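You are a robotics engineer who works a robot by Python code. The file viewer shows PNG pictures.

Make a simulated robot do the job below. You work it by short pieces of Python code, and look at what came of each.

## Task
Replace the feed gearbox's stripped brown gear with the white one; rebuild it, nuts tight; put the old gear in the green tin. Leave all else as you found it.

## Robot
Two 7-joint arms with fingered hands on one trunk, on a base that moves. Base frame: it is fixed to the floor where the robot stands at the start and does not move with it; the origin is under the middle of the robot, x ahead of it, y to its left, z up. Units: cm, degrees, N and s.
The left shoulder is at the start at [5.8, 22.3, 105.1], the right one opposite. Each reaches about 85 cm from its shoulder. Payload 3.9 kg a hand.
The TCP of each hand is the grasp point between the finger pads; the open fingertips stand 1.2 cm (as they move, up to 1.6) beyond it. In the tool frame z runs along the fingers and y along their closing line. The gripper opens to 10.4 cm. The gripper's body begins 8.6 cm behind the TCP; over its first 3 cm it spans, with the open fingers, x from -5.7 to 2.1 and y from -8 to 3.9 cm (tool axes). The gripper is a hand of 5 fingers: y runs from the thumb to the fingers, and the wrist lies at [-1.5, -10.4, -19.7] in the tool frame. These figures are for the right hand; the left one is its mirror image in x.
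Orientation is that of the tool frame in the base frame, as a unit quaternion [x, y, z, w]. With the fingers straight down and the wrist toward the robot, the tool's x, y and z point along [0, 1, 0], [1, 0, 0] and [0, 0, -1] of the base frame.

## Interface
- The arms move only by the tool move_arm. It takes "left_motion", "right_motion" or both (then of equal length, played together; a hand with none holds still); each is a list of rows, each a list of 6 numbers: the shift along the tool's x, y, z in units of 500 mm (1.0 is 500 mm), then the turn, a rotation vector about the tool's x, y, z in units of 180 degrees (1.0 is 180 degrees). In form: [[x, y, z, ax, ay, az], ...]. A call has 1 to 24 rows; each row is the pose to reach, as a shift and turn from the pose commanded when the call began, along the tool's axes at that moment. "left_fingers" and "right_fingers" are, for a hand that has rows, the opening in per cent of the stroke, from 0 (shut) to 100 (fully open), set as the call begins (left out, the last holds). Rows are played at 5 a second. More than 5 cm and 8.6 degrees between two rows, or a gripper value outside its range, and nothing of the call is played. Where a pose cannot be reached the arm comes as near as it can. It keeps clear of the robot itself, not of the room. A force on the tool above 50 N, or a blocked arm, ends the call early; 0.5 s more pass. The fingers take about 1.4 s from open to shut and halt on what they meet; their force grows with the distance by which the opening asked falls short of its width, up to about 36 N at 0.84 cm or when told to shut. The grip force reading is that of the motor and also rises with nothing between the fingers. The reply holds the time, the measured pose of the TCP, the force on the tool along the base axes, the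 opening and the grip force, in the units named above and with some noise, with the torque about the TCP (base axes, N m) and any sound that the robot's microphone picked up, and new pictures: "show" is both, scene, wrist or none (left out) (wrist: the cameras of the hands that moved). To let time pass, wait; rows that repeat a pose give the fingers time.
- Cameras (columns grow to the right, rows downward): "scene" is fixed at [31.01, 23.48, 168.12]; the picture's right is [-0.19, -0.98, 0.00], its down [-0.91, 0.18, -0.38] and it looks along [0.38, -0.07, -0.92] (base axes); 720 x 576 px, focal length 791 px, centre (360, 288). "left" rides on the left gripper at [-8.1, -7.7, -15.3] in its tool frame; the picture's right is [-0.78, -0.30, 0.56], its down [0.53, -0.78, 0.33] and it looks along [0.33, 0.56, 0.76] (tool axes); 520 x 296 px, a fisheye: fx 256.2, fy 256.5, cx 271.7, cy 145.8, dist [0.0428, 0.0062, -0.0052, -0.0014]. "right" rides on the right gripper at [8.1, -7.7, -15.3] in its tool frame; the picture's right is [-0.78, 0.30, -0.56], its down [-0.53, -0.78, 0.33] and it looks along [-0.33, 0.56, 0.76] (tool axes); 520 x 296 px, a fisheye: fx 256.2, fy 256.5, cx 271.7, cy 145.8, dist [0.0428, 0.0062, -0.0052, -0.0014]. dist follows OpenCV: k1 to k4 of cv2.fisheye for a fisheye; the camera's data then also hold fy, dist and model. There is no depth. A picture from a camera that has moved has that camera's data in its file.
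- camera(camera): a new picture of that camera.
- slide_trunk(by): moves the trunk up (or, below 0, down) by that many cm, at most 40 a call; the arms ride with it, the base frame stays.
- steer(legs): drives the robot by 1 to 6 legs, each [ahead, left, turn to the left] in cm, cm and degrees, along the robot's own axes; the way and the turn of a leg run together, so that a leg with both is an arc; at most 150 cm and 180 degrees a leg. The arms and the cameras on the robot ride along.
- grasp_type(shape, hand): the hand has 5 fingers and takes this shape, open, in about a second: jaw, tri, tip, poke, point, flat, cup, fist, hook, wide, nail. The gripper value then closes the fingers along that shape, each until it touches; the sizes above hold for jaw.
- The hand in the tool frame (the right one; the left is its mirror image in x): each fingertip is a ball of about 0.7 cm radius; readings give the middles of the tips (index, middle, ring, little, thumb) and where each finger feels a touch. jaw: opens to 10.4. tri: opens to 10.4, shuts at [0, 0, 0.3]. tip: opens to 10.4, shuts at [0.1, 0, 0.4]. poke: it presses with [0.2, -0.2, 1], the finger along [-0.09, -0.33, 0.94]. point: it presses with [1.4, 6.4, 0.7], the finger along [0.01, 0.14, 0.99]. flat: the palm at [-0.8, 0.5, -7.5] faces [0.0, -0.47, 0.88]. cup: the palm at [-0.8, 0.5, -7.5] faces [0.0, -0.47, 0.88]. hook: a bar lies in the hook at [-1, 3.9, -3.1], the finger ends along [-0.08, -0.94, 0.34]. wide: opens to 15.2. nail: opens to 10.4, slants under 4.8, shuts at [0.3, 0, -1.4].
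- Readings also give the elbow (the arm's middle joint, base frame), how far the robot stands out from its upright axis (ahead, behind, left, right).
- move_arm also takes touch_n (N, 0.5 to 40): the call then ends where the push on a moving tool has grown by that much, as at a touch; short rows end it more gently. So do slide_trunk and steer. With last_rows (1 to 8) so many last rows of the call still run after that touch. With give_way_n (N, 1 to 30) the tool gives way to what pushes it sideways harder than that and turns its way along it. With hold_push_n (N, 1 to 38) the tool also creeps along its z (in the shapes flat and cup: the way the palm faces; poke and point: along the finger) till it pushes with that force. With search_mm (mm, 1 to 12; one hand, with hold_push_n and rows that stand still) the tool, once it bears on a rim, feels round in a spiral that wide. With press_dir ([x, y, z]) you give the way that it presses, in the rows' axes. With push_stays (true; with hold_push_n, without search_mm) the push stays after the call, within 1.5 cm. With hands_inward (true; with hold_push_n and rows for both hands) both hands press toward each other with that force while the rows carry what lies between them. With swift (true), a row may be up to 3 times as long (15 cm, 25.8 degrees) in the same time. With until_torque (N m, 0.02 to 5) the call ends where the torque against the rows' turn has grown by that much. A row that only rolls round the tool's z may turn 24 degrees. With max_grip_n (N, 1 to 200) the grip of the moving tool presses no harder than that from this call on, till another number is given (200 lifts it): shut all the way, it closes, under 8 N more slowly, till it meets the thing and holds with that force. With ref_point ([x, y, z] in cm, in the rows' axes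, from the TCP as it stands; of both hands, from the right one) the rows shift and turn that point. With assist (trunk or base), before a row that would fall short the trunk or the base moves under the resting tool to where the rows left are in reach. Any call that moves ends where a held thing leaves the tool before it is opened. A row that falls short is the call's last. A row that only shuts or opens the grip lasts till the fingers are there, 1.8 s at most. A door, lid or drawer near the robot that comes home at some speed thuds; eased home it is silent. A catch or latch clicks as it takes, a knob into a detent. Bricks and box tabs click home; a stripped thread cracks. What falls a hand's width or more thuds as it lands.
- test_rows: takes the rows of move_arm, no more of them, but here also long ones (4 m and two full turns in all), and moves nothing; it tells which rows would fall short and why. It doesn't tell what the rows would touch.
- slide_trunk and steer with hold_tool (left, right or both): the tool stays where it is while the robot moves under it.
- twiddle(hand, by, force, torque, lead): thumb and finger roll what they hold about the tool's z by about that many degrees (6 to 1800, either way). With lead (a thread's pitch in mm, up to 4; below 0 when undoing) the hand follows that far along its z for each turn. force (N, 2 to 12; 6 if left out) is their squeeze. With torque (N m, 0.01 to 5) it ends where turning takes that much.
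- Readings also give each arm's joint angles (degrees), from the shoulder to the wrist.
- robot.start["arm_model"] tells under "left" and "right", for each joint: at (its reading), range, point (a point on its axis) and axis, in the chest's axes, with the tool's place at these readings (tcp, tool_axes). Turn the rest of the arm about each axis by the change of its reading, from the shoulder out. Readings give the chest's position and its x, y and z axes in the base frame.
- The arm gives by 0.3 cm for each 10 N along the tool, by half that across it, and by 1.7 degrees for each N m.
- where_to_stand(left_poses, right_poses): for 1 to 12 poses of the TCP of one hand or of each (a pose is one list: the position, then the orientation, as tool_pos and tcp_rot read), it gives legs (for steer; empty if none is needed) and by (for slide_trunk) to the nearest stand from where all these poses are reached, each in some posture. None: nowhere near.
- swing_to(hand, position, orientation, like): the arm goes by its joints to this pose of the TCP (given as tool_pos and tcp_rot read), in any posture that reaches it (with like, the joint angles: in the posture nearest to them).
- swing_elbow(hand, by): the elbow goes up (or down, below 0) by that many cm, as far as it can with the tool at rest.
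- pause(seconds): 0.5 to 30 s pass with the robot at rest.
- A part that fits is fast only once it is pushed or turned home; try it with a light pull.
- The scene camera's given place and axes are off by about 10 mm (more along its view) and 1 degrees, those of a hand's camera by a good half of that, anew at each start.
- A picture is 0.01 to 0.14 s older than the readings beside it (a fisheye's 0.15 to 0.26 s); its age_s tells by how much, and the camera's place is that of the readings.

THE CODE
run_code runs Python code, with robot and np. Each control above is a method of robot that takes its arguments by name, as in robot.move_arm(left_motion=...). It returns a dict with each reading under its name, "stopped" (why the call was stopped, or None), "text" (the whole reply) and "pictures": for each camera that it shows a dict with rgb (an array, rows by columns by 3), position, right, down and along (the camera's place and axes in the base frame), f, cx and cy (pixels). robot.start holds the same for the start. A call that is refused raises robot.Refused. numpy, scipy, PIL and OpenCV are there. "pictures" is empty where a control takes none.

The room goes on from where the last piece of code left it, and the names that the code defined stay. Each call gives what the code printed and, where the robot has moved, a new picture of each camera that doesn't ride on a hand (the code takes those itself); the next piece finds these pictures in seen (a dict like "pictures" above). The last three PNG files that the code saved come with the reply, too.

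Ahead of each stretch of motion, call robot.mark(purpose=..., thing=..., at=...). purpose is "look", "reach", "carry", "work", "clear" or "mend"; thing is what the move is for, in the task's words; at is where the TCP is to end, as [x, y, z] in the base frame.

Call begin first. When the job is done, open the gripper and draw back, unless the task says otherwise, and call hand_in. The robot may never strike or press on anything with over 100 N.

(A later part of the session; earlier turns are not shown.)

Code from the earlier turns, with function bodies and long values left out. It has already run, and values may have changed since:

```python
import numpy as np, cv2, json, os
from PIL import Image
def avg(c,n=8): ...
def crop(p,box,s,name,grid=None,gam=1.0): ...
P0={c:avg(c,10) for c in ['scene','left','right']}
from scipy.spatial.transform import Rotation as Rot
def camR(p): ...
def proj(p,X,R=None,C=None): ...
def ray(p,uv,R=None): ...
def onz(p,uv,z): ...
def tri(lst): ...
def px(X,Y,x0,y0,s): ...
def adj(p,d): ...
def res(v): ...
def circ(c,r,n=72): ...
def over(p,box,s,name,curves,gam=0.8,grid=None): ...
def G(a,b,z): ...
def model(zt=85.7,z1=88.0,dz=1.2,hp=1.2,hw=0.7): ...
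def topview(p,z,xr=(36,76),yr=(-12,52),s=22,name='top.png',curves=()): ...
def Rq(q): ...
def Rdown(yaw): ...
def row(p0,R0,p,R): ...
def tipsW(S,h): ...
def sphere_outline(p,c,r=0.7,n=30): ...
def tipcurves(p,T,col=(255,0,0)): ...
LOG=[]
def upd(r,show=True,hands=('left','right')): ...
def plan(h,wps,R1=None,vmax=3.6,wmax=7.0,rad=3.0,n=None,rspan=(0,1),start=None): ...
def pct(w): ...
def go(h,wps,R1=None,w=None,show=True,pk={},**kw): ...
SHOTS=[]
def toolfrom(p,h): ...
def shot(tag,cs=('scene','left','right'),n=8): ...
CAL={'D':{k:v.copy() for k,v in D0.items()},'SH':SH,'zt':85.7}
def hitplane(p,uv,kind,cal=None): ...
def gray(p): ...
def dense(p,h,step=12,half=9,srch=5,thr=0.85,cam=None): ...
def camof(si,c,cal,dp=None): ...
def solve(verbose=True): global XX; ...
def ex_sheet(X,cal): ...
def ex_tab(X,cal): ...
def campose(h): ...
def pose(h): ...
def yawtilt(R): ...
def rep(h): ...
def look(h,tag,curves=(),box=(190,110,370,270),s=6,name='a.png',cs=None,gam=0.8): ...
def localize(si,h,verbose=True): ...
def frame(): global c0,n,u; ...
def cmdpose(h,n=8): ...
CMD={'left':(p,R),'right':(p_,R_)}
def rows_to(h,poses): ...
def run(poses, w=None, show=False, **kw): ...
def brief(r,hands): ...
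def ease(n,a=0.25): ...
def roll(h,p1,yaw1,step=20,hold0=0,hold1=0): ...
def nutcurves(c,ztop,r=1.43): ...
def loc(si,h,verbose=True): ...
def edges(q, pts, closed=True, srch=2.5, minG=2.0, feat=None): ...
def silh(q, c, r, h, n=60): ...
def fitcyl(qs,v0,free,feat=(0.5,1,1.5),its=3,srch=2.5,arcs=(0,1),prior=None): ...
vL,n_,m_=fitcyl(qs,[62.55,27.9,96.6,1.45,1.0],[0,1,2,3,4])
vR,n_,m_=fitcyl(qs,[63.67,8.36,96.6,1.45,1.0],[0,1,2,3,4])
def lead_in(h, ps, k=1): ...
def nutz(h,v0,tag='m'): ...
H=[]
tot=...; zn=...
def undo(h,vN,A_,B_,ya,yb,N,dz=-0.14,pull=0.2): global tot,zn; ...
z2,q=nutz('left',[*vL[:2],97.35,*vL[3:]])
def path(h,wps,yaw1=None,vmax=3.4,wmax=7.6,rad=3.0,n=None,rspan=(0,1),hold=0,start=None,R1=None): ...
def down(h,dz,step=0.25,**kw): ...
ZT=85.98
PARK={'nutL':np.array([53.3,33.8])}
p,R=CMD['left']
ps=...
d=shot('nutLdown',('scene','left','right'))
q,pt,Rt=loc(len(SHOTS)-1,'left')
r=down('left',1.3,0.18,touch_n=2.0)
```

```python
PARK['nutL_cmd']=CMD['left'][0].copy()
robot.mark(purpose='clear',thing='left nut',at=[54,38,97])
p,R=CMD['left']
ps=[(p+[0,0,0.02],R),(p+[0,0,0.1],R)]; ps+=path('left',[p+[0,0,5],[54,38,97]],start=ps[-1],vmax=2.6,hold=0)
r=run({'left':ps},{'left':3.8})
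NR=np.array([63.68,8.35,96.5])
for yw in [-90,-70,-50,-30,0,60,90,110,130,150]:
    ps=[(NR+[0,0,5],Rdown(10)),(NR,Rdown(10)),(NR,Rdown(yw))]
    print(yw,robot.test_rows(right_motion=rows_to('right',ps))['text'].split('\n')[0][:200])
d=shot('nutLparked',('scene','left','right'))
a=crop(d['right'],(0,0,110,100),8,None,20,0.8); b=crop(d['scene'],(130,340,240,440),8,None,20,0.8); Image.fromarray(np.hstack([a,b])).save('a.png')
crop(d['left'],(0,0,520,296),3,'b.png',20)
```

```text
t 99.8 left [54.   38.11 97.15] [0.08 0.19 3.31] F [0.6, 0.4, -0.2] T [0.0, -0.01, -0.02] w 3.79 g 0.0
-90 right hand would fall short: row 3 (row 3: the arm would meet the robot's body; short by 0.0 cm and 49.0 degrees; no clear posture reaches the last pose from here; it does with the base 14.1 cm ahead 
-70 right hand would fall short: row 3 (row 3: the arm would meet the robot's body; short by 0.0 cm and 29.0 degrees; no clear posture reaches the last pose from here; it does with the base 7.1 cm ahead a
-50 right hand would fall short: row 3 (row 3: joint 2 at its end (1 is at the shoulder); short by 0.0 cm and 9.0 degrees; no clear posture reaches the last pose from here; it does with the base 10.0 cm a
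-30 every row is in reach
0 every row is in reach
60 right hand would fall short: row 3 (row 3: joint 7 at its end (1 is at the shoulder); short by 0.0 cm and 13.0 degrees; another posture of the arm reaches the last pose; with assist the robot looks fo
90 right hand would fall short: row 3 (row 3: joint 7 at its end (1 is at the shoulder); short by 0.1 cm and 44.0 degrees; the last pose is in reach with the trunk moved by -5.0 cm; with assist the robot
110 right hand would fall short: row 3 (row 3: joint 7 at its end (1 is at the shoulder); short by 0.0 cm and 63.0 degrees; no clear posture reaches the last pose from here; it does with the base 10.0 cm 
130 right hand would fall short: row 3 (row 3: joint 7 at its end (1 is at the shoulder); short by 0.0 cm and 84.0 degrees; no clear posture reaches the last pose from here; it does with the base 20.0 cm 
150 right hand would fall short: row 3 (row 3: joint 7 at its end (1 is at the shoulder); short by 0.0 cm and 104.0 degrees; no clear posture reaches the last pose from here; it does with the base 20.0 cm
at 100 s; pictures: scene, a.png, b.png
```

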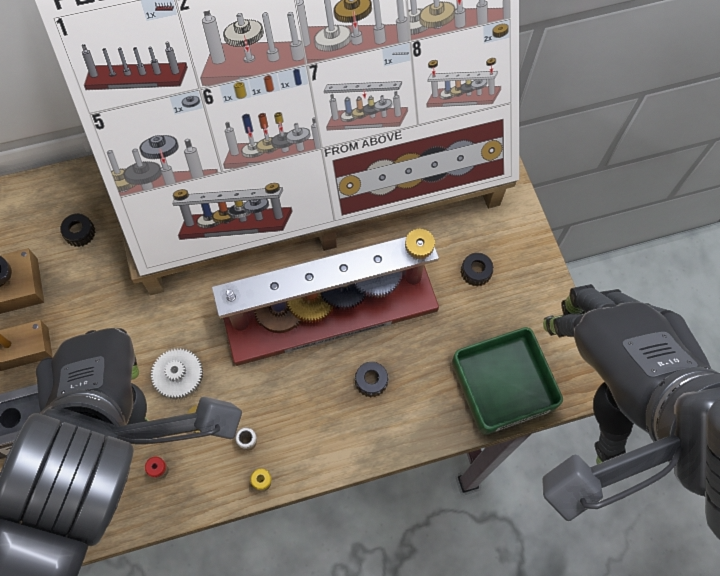

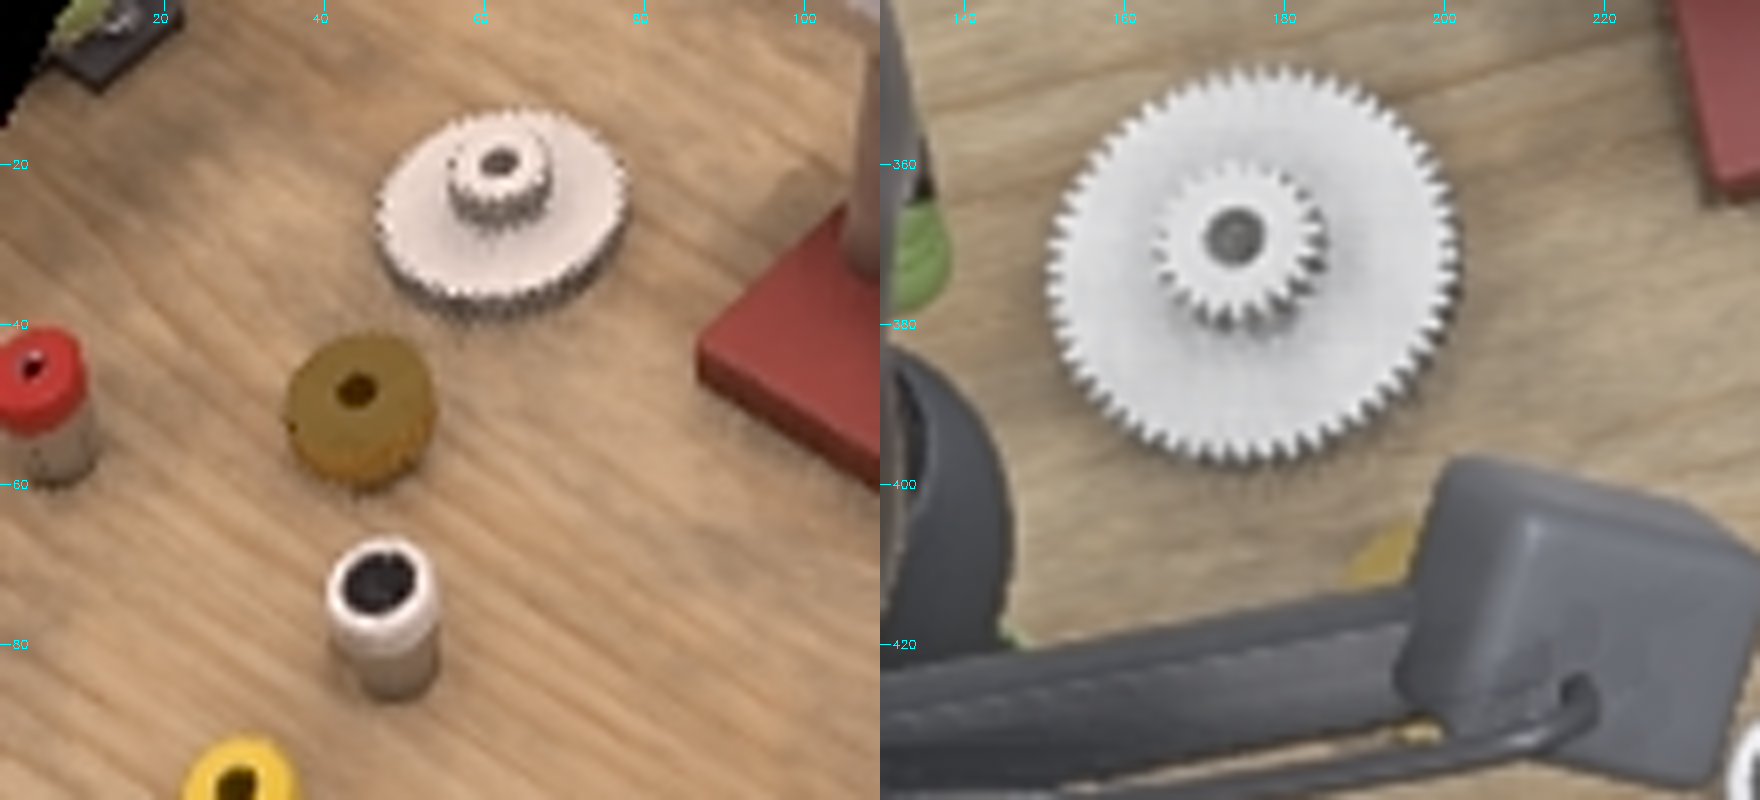

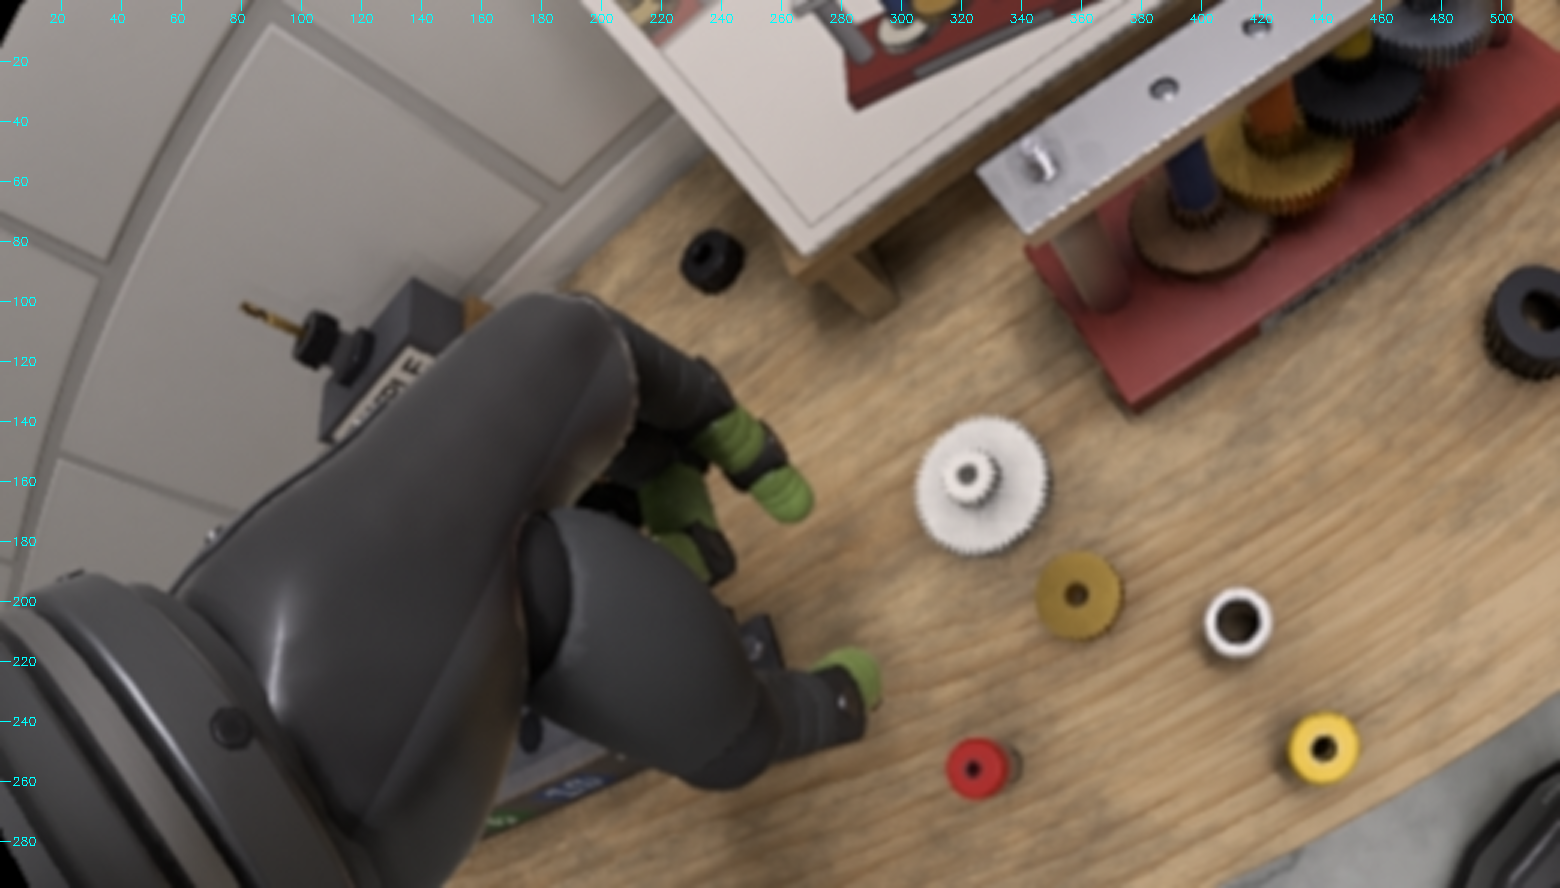

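```python
for yw in [-110,-100,-90,-80,40,50,60,70,90]:
    ps=[(np.array([58,28,102]),Rdown(-10)),(NR+[0,0,5],Rdown(-30)),(NR,Rdown(-30)),(NR,Rdown(yw))]
    print(yw,robot.test_rows(left_motion=rows_to('left',ps))['text'].split('\n')[0][:260])
```

```text
-110 left hand would fall short: row 4 (row 4: the arm is stretched; short by 0.2 cm and 4.0 degrees; the last pose is in reach with the trunk moved by -5.0 cm; with assist the robot looks for a place from which the rows are in reach)
-100 every row is in reach
-90 every row is in reach
-80 every row is in reach
40 every row is in reach
50 every row is in reach
60 every row is in reach
70 every row is in reach
90 every row is in reach
at 100 s; pictures: scene
```

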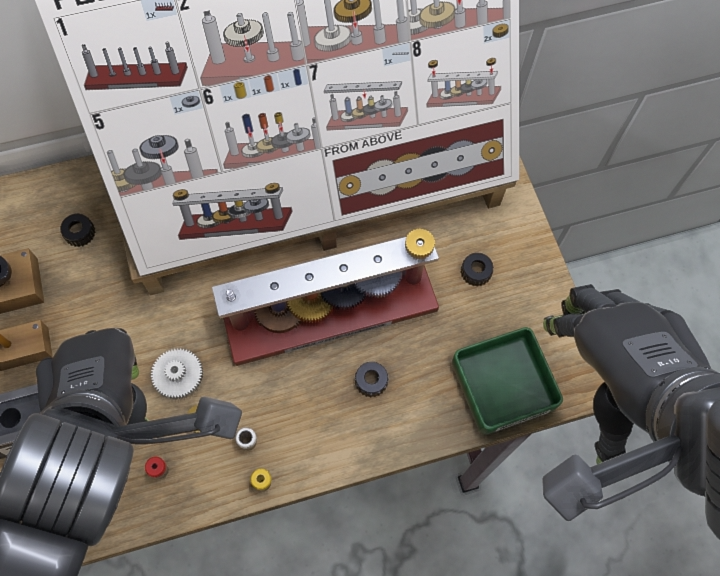

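```python
robot.mark(purpose='reach',thing='right nut',at=[63.7,8.35,96.5])
r=run({'left':path('left',[[59,26,102.5],[63.6,8.35,102],[63.6,8.35,99.5]],-95,rad=4,rspan=(0,0.92),hold=1)},{'left':4.4})
print(r['left_joint angles'])
d=shot('aboveR',('scene','left','right')); q,pt,Rt=loc(len(SHOTS)-1,'left')
v,n_,m_=fitcyl([q],vR,[0,1]); print(v,n_,m_)
T=pt+np.array(d['st']['left_fingertips'])@Rt.T; print(T[[0,4]].mean(0))
over(q,(230,140,340,250),8,'a.png',nutcurves(vR,vR[2],1.43)+tipcurves(q,T[[0,4]]),gam=0.7,grid=10)
```

```text
t 105.0 left [63.72  8.15 99.51] [  0.07   0.08 -95.15] F [0.3, 0.1, -0.7] T [0.0, 0.01, 0.0] w 4.28 g 0.0
[111.7, 11.5, -88.2, 31.4, 128.2, -91.1, -70.3]
loc 24 left 140 dp [ 0.04  0.03 -0.04  0.13  0.1  -0.2 ] tool [63.64  8.19 99.49] [ -0.19   0.18 -95.1 ]
[63.68  8.34 96.63  1.43  1.02] 60 0.10441800191739449
[63.62  8.17 99.1 ]
at 105 s; pictures: scene, a.png
```

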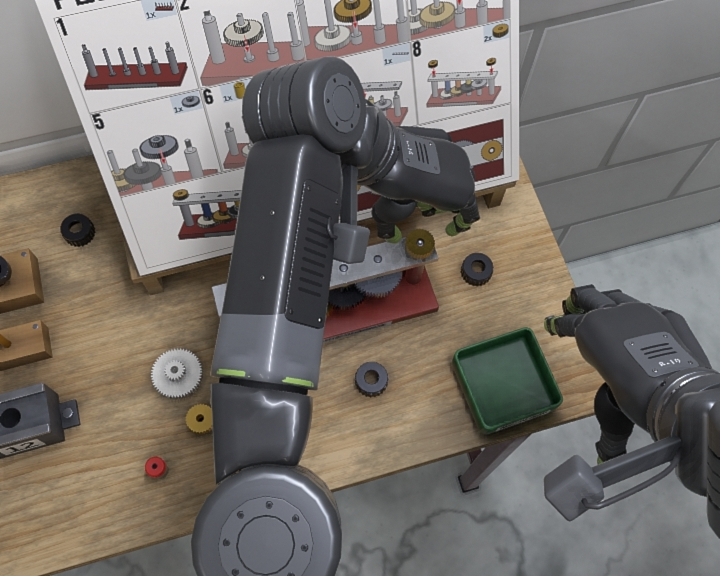

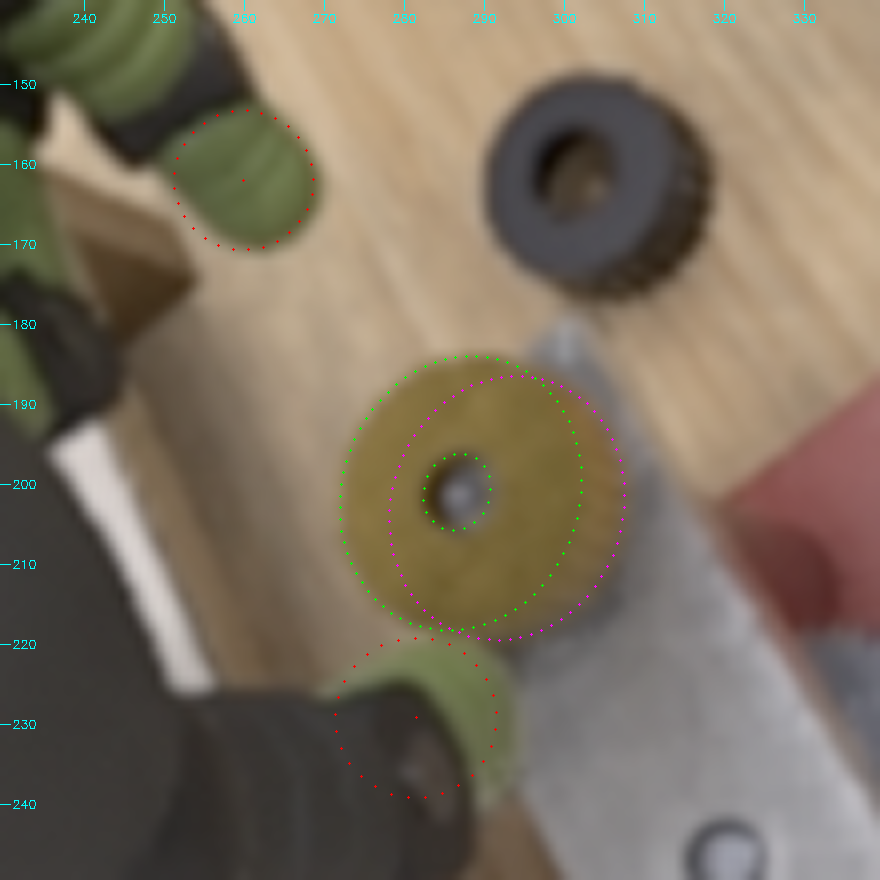

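```python
A_=np.array([63.62,8.5]); B_=np.array([63.7,8.35])
r=run({'left':path('left',[[*A_,96.5]],vmax=1.4)})
robot.mark(purpose='work',thing='right nut',at=[63.7,8.35,96.5])
p=CMD['left'][0]
ps=[(p,Rdown(-95+a)) for a in [0.1,0.3,0.6,2,4,6,8,10,12,14,16]]
r=run({'left':ps},{'left':0},max_grip_n=16,until_torque=0.1); print(r['left_fingertips'],r['text'][-250:])
```

```text
t 106.2 left [63.77  8.34 96.56] [ -0.01   0.07 -95.17] F [0.1, -0.1, -0.1] T [0.02, -0.01, 0.01] w 4.28 g 0.0
t 108.7 left [63.64  8.5  96.55] [ -0.36  -0.12 -79.1 ] F [0.4, -4.2, 0.7] T [-0.05, 0.02, -0.04] w 2.14 g 15.9 left_touch=[[0.07, 1.48, 0.38], None, None, None, [0.0, -1.28, 0.32]]
[[0.03, 1.89, 0.45], [0.99, -0.16, -5.89], [2.42, -0.51, -6.56], [3.7, -0.55, -7.01], [-0.04, -1.84, 0.35]] 0.0]
trunk travel left (down, up): [-17.7, 21.5]
robot x, y, heading: [0.04, 0.11, 0.2]
stands out: [70.1, 42.1, 39.5, 35.3]
chest position: [1.97, -0.0, 106.09]
chest axes: [[0.9865, -0.0002, -0.164], [0.0002, 1.0, 0.0001], [0.164, -0.0001, 0.9865]]
at 109 s; pictures: scene
```

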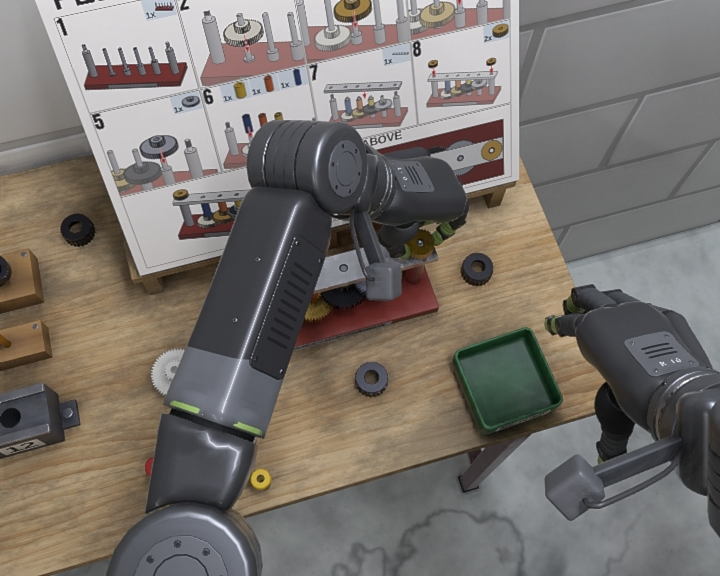

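```python
def undo2(h,vN,A_,B_,ya,yb,N,dz=-0.14,pull=0.25,pull_from=1400):
    global zn,tot
    for k in range(N):
        R0=CMD[h][1]; y0=np.degrees(np.arctan2(R0[1,1],R0[0,1])); rise=(yb-y0)/3600; tot+=yb-y0
        ps=lead_in(h,roll(h,[*B_,zn+dz+rise],yb,step=19)); top=(np.array([*B_,zn+dz+rise+pull]),Rdown(yb)); chk=tot>=pull_from
        r=run({h:ps+[top]*(3 if chk else 0)},{h:0},max_grip_n=10,until_torque=0.6)
        if r['stopped']: return 'stopped'
        if chk:
            z2,q=nutz(h,[*vN[:2],zn+rise,*vN[3:]]); Fz=(2*r[h+'_mean force'][2]+r[h+'_force'][2])/3
            print('   tot',round(tot),'expected %.2f'%(zn+rise),'Fz %.2f'%Fz)
            if Fz>-1.4: return 'maybe off'
        r=run({h:lead_in(h,roll(h,[*A_,zn+dz+rise],ya,step=21,hold1=1))},{h:3.6})
        z3,q=nutz(h,[*vN[:2],zn+rise,*vN[3:]]); zn=zn+rise+0.3*(z3-zn-rise); H.append((round(tot),round(float(z3),3)))
    return 'more'
zn=96.64; tot=16; H=[]
A_=np.array([63.62,8.43]); B_=np.array([63.72,8.35])
print(undo2('left',vR,A_,B_,-95,62,2)); print(H,LOG[-2]['left_joint angles'],LOG[-2]['left_elbow'],LOG[-2]['right_force'])
q=camof(len(SHOTS)-1,'left',CAL); over(q,(230,150,320,240),10,'a.png',nutcurves(vR,zn,1.4),gam=0.6,grid=10)
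```

```text
t 111.2 left [63.65  8.42 96.51] [ 0.07  0.04 62.28] F [2.2, 1.1, 0.7] T [-0.01, -0.05, -0.05] w 2.31 g 9.7 left_touch=[[0.06, 1.49, 0.34], None, None, None, [-0.15, -1.36, 0.28]]
t 114.2 left [63.67  8.27 96.66] [ -0.08  -0.12 -95.35] F [-0.1, 0.4, -0.8] T [-0.01, -0.01, 0.0] w 3.48 g 0.0
   nut top 96.636 (57, 0.10) tool [63.57  8.34 96.62]
t 116.8 left [63.6   8.44 96.52] [-0.03  0.08 61.82] F [1.8, 1.6, -0.1] T [-0.02, 0.02, -0.01] w 2.42 g 10.4 left_touch=[[0.1, 1.37, 0.33], None, None, None, [-0.03, -1.39, 0.35]]
t 119.7 left [63.58  8.33 96.63] [  0.12  -0.21 -95.11] F [0.0, 0.3, 0.2] T [0.0, 0.02, -0.01] w 3.53 g 0.0
   nut top 96.684 (58, 0.09) tool [63.66  8.35 96.63]
more
[(157, 96.636), (314, 96.684)] [121.8, 2.5, -111.0, 57.4, 84.8, -99.8, 109.7] [36.23, 22.13, 117.41] [0.2, -0.3, -0.6]
at 120 s; pictures: scene, a.png
```

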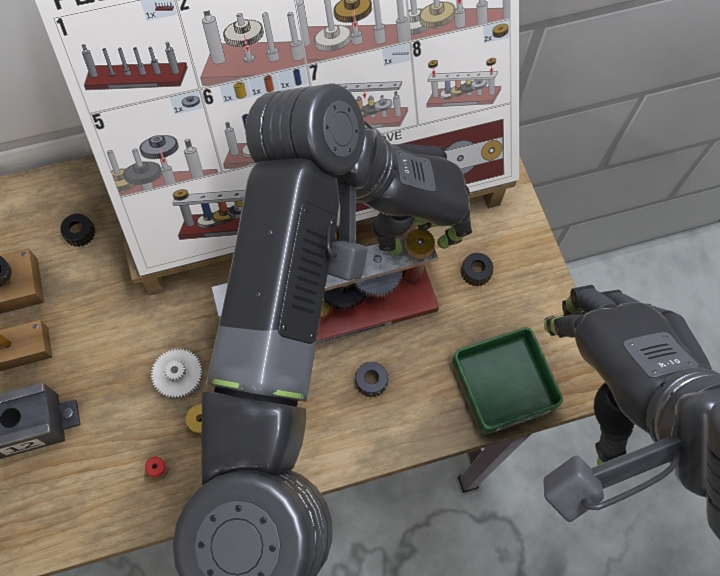

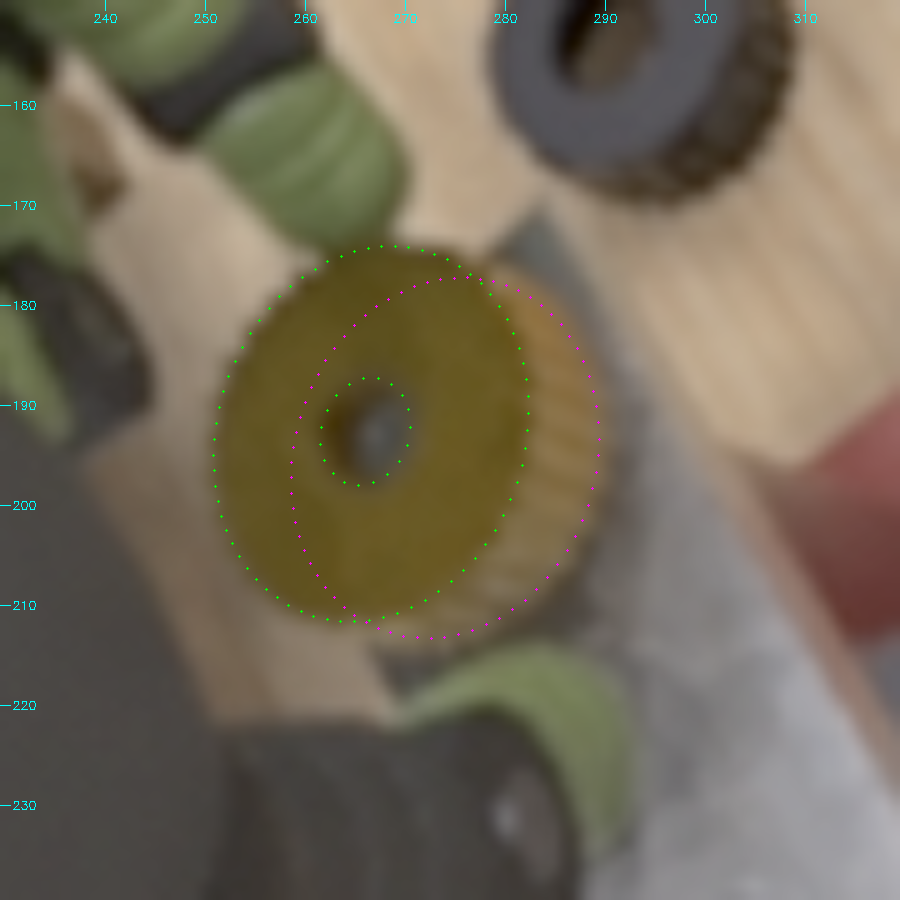

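```python
A_=np.array([63.66,8.43]); B_=np.array([63.76,8.42])
print(undo2('left',vR,A_,B_,-95,62,10,pull_from=1400)); print(H)
q=camof(len(SHOTS)-1,'left',CAL); over(q,(230,150,320,240),10,'a.png',nutcurves(vR,zn,1.4),gam=0.6,grid=10)
```

```text
t 122.4 left [63.69  8.41 96.62] [-0.2   0.18 61.76] F [2.8, -0.2, 1.1] T [0.02, -0.03, -0.07] w 2.28 g 10.5 left_touch=[[-0.02, 1.45, 0.39], None, None, None, [-0.03, -1.56, 0.29]]
t 125.1 left [63.68  8.34 96.65] [ -0.34   0.02 -95.1 ] F [0.7, -0.1, 1.3] T [0.03, 0.03, -0.02] w 3.57 g 0.0
   nut top 96.744 (57, 0.12) tool [63.62  8.27 96.78]
t 128.1 left [63.64  8.51 96.74] [-0.03  0.06 61.85] F [-0.1, 0.7, 1.0] T [0.0, 0.02, -0.04] w 2.57 g 6.0 left_touch=[[0.08, 1.37, 0.42], None, None, None, [0.08, -1.42, 0.25]]
t 130.8 left [63.7   8.2  96.77] [ -0.11  -0.11 -95.14] F [0.2, 0.1, -0.9] T [-0.03, 0.01, 0.01] w 3.71 g 0.0
   nut top 96.788 (55, 0.12) tool [63.62  8.29 96.69]
t 133.6 left [63.74  8.47 96.72] [-0.08 -0.09 61.74] F [1.4, 2.3, 0.4] T [0.03, -0.04, -0.02] w 2.19 g 9.5 left_touch=[[-0.11, 1.42, 0.36], None, None, None, [0.01, -1.45, 0.2]]
t 136.5 left [63.75  8.33 96.66] [ -0.04   0.18 -95.09] F [-0.9, 0.7, 0.5] T [0.01, 0.02, 0.01] w 3.67 g 0.0
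   nut top 96.828 (56, 0.11) tool [63.64  8.41 96.76]
t 139.3 left [63.66  8.51 96.78] [ 0.19 -0.09 62.27] F [3.8, 0.7, 1.3] T [0.02, -0.01, -0.05] w 2.16 g 9.8 left_touch=[[0.04, 1.3, 0.34], None, None, None, [0.01, -1.5, 0.27]]
t 142.9 left [63.75  8.44 96.82] [ -0.19   0.06 -95.2 ] F [0.4, -1.2, -1.0] T [0.0, -0.02, 0.02] w 3.6 g 0.0
   nut top 96.880 (56, 0.08) tool [63.64  8.4  96.85]
t 145.7 left [63.73  8.5  96.74] [ 0.06 -0.02 62.05] F [2.3, -0.7, 0.2] T [0.01, -0.05, -0.02] w 2.27 g 9.9 left_touch=[[0.04, 1.3, 0.37], None, None, None, [0.03, -1.39, 0.13]]
t 148.2 left [63.72  8.37 96.81] [ -0.11   0.12 -95.12] F [-0.9, 0.6, 1.0] T [0.02, -0.02, 0.03] w 3.95 g 0.0
   nut top 96.933 (60, 0.10) tool [63.63  8.38 96.77]
t 151.1 left [63.62  8.37 96.91] [-0.08  0.22 61.82] F [-1.6, -0.5, 0.2] T [0.02, -0.02, 0.01] w 2.48 g 4.7 left_touch=[[0.04, 1.35, 0.44], None, None, None, [-0.03, -1.4, 0.19]]
t 154.0 left [63.65  8.24 96.81] [ -0.22  -0.37 -95.19] F [-1.0, -1.0, 0.5] T [0.0, -0.01, 0.02] w 3.67 g 0.2
   nut top 96.973 (55, 0.11) tool [63.62  8.27 96.94]
t 157.1 left [63.79  8.38 96.95] [ 0.21  0.03 61.9 ] F [0.8, 2.1, -1.5] T [0.01, 0.02, -0.03] w 2.53 g 10.2 left_mean force=[0.56, 1.94, -2.64] left_touch=[[0.04, 1.4, 0.42], None, None, None, [-0.07, -1.59, 0.22]]
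   nut top 97.065 (55, 0.15) tool [63.67  8.46 97.04]
   tot 1413 expected 97.01 Fz -2.26
t 160.1 left [63.64  8.39 97.02] [ -0.07   0.07 -95.14] F [-0.1, 0.1, -0.4] T [-0.02, 0.02, 0.0] w 3.7 g 0.1
   nut top 97.014 (53, 0.08) tool [63.65  8.37 97.  ]
t 163.1 left [63.75  8.49 96.99] [ 0.06  0.13 61.96] F [1.5, 0.2, -4.5] T [0.0, 0.0, -0.01] w 2.33 g 9.7 left_mean force=[0.36, 0.07, -3.79] left_touch=[[-0.05, 1.37, 0.43], None, None, None, [-0.03, -1.51, 0.36]]
   nut top 97.117 (53, 0.19) tool [63.66  8.44 97.12]
   tot 1570 expected 97.06 Fz -4.03
t 166.8 left [63.71  8.28 96.83] [ -0.29  -0.02 -95.12] F [0.0, -0.4, -0.3] T [0.02, -0.03, 0.04] w 3.43 g 0.0
   nut top 97.070 (54, 0.11) tool [63.68  8.29 97.02]
t 169.9 left [63.77  8.38 97.19] [ 0.21  0.12 61.88] F [0.4, 1.7, -1.4] T [0.01, 0.02, 0.0] w 2.25 g 9.8 left_mean force=[0.66, 1.36, -0.86] left_touch=[[0.05, 1.24, 0.43], None, None, None, [-0.07, -1.52, 0.24]]
   nut top 97.363 (56, 0.32) tool [63.7   8.4  97.22]
   tot 1727 expected 97.10 Fz -1.04
maybe off
[(157, 96.636), (314, 96.684), (471, 96.744), (628, 96.788), (785, 96.828), (942, 96.88), (1099, 96.933), (1256, 96.973), (1413, 97.014), (1570, 97.07)]
at 170 s; pictures: scene, a.png
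```

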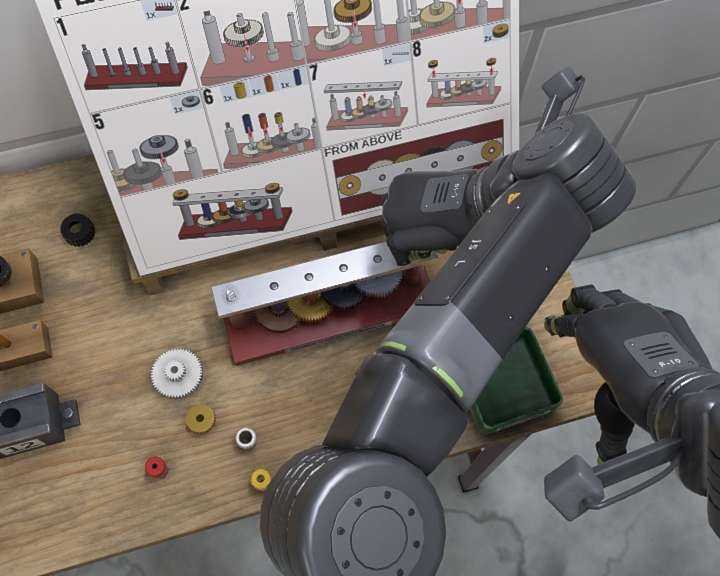

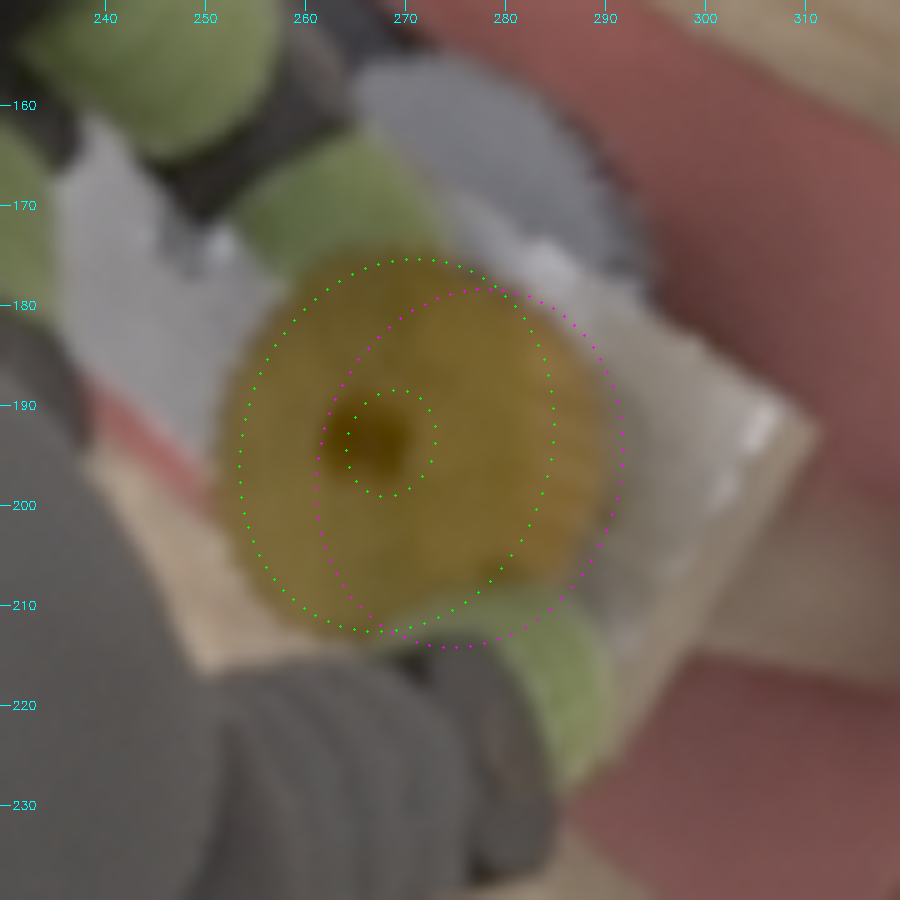

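```python
d=shot('layout',('scene',)); sc=camof(len(SHOTS)-1,'scene',CAL)
PARK.update(nutR=np.array([55.4,10.0]),g4=np.array([47.6,11.8]),g3=np.array([47.3,20.0]),g2=np.array([54.2,22.8]),g1=np.array([46.2,34.2]),sp1=np.array([65.5,43.5]),sp2=np.array([59,42.8]),sp3=np.array([65,34.5]))
cs=[circ([*PARK[k],ZT],{'g':2.8,'n':1.45,'s':0.7}[k[0]]) for k in PARK if k!='nutL_cmd']
a=dict(sc); a['rgb']=np.where((np.arange(720)[None,:,None]<240),sc['rgb'],P0['scene']['rgb'])
topview(a,ZT,xr=(36,78),yr=(-12,58),s=21,curves=cs)
```

```text
at 170 s; pictures: top.png
```

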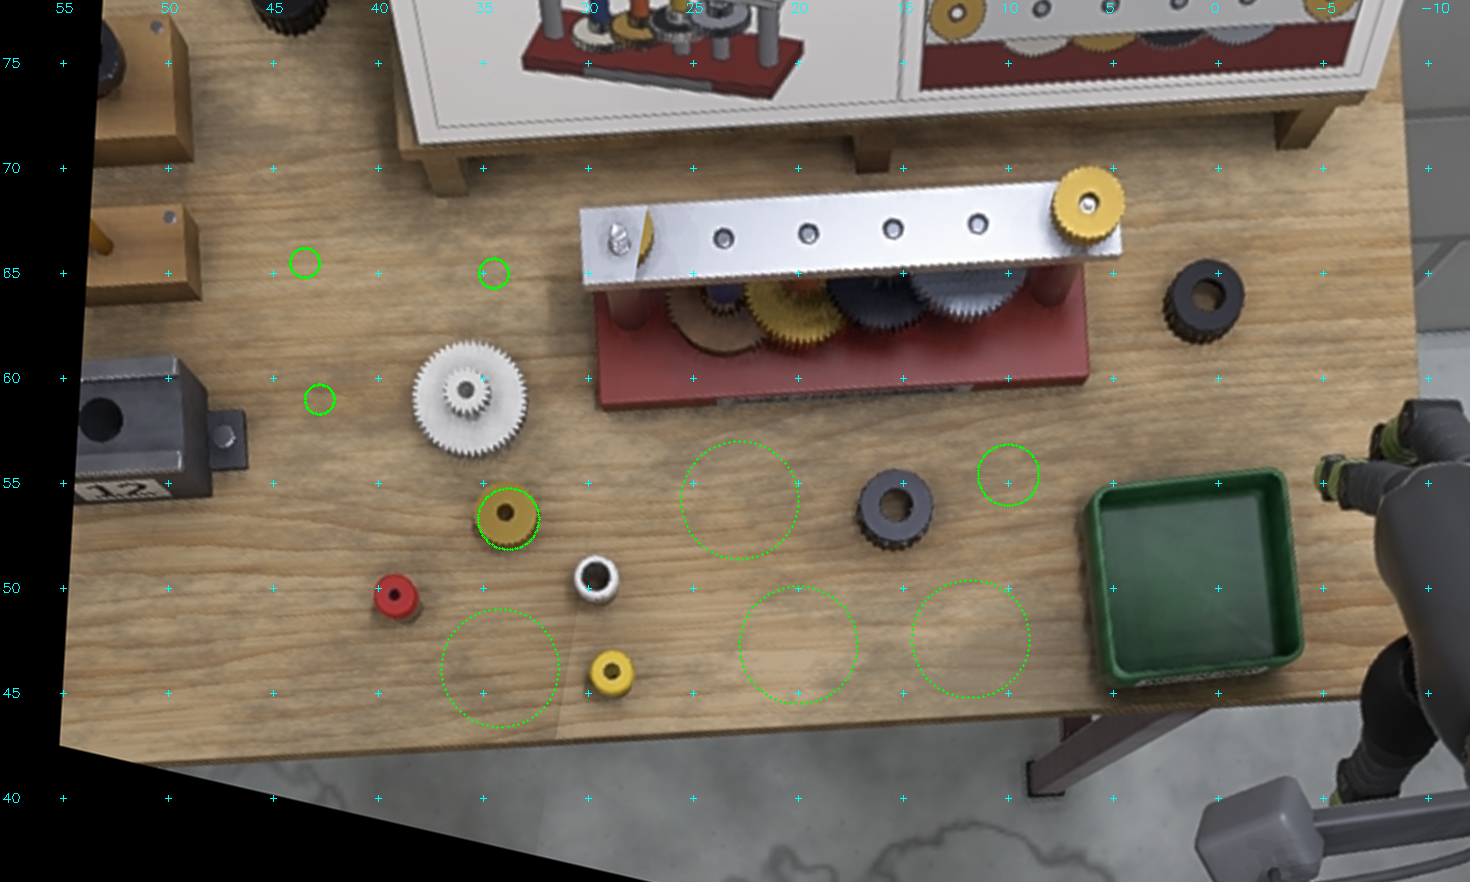

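```python
PARK.update(nutR=np.array([53.3,10.2]),sp1=np.array([65.3,42.3]),sp2=np.array([52.8,42.8]),sp3=np.array([59,41.8]))
p,R=CMD['left']
ps=[(p+[0,0,z],R) for z in (0.3,0.8,1.5)]
ps+=path('left',[p+[0,0,3.6],[*PARK['nutR'],100],[*PARK['nutR'],88.2]],-40,start=ps[-1],rspan=(0.0,0.6),rad=4,n=21)
try: print(robot.test_rows(left_motion=rows_to('left',ps))['text'])
except Exception as e: print(e)
rw=np.array(rows_to('left',ps)); print(np.degrees(np.pi*np.diff(rw[:,5])).round(1))
```

```text
every row is in reach
left fingertips at the last pose, as now bent (base frame): [[54.7, 9.0, 87.8], [53.6, 11.0, 94.1], [54.5, 12.4, 94.7], [55.3, 13.3, 95.2], [51.8, 11.4, 87.9]]
[ 0.   0.   1.2  3.1  5.2  7.2  9.3 10.7 10.8 10.8 10.8 10.8 10.8 10.8  0.6  0.   0.   0.   0.   0.   0.   0.   0. ]
at 170 s; pictures: scene
```

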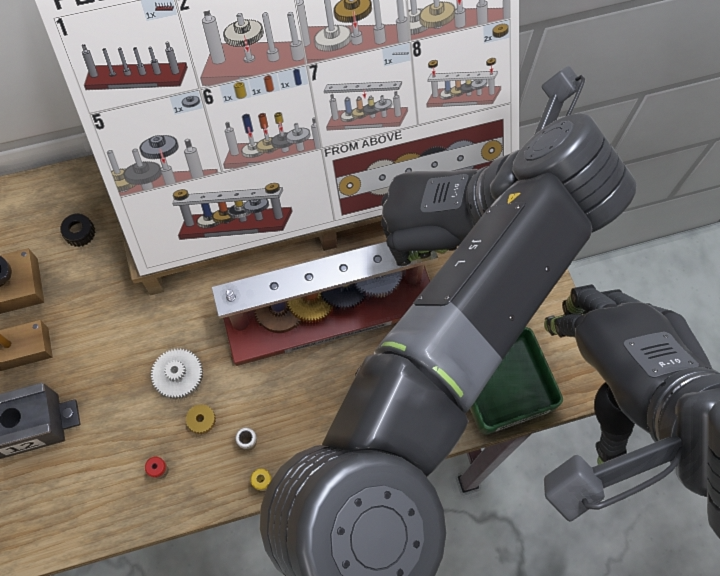

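```python
robot.mark(purpose='carry',thing='right nut',at=[53.3,10.2,87.3])
p,R=CMD['left']
ps=[(p+[0,0,0.4],Rdown(62)),(p+[0,0,1.1],Rdown(60)),(p+[0,0,1.8],Rdown(52))]
for i,y in enumerate([36,18,0,-14,-22]): ps.append((p+[0,0,1.9+0.1*i],Rdown(y)))
ps+=path('left',[[61.5,9.5,100.3],[*PARK['nutR'],99],[*PARK['nutR'],88.2]],-40,start=ps[-1],rspan=(0.0,0.3),rad=4,n=13)
print(robot.test_rows(left_motion=rows_to('left',ps))['text'].split('\n')[0])
r=run({'left':ps})
r=down('left',1.3,0.18,touch_n=2.0); print(CMD['left'][0])
```

```text
every row is in reach
t 175.2 left [53.45 10.11 88.25] [ -0.14   0.21 -39.88] F [-0.1, 0.3, -0.4] T [-0.01, -0.01, 0.03] w 2.25 g 9.6 left_touch=[[0.03, 1.38, 0.49], None, None, None, [0.0, -1.5, 0.35]]
t 177.3 left [53.42 10.21 87.4 ] [ -0.04  -0.01 -39.82] F [0.3, -0.5, 1.3] T [-0.01, -0.04, -0.04] w 2.29 g 9.0 left_touch=[[0.05, 1.32, 0.56], None, None, None, [0.02, -1.5, 0.38]]
    ["stopped in row 8 (left hand): the force on the tool changed by as much as was asked; the commanded pose now lies on the row's line, as far along as the tool got"]
[53.34 10.14 87.23]
at 177 s; pictures: scene
```

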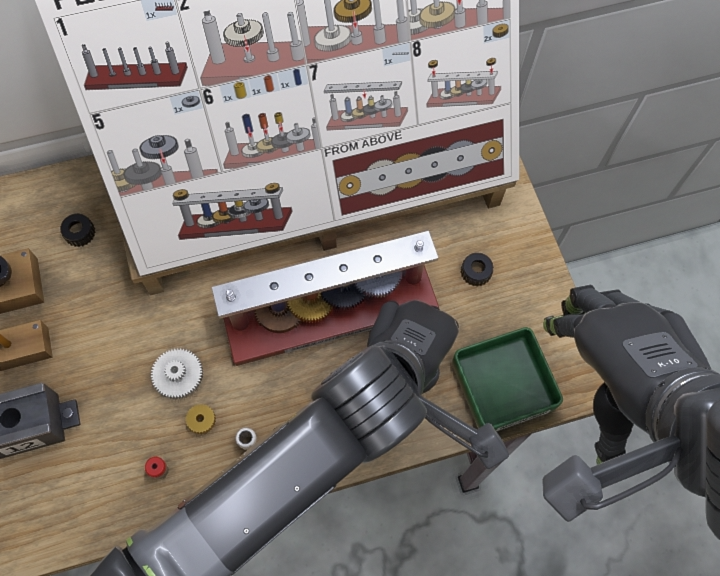

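```python
PARK['nutR_cmd']=CMD['left'][0].copy()
robot.mark(purpose='clear',thing='right nut',at=[57,39,100])
p,R=CMD['left']
ps=[(p+[0,0,0.02],R),(p+[0,0,0.1],R)]; ps+=path('left',[p+[-0.3,0.3,11],[57,39,100]],-30,start=ps[-1],rad=5,vmax=3.8)
r=run({'left':ps},{'left':3.8})
robot.mark(purpose='reach',thing='top plate',at=[63.1,18.1,95])
r=upd(robot.grasp_type(shape='tri',hand='right'),hands=('right',))
d=shot('bothoff',('scene','left','right'))
crop(d['left'],(0,0,520,296),3,'a.png',20); crop(d['right'],(0,0,520,296),3,'b.png',20,0.8)
```

```text
t 181.7 left [ 57.11  38.95 100.13] [ -0.16  -0.11 -30.36] F [0.7, 0.3, 0.5] T [-0.01, -0.01, 0.01] w 3.95 g 0.0
t: 182.6
right_tool_pos: [43.76, 1.13, 106.76]
right_tcp_rot: [0.707, 0.707, -0.001, 0.001]
right_force: [0.1, -0.7, 0.1]
right_ft_torque: [0.01, -0.01, 0.02]
right_gripper_width: 10.22
right_grasp_force: 0.1
right_shape: tri
right_fingertips: [[0.86, 5.87, 0.31], [-0.92, 5.89, 0.42], [-2.49, -0.7, -4.95], [-3.61, -0.9, -5.54], [0.03, -5.96, 0.17]]
right_joint angles: [116.9, 15.1, -68.6, 107.0, -103.9, 110.2, -94.1]
at 183 s; pictures: scene, a.png, b.png
```

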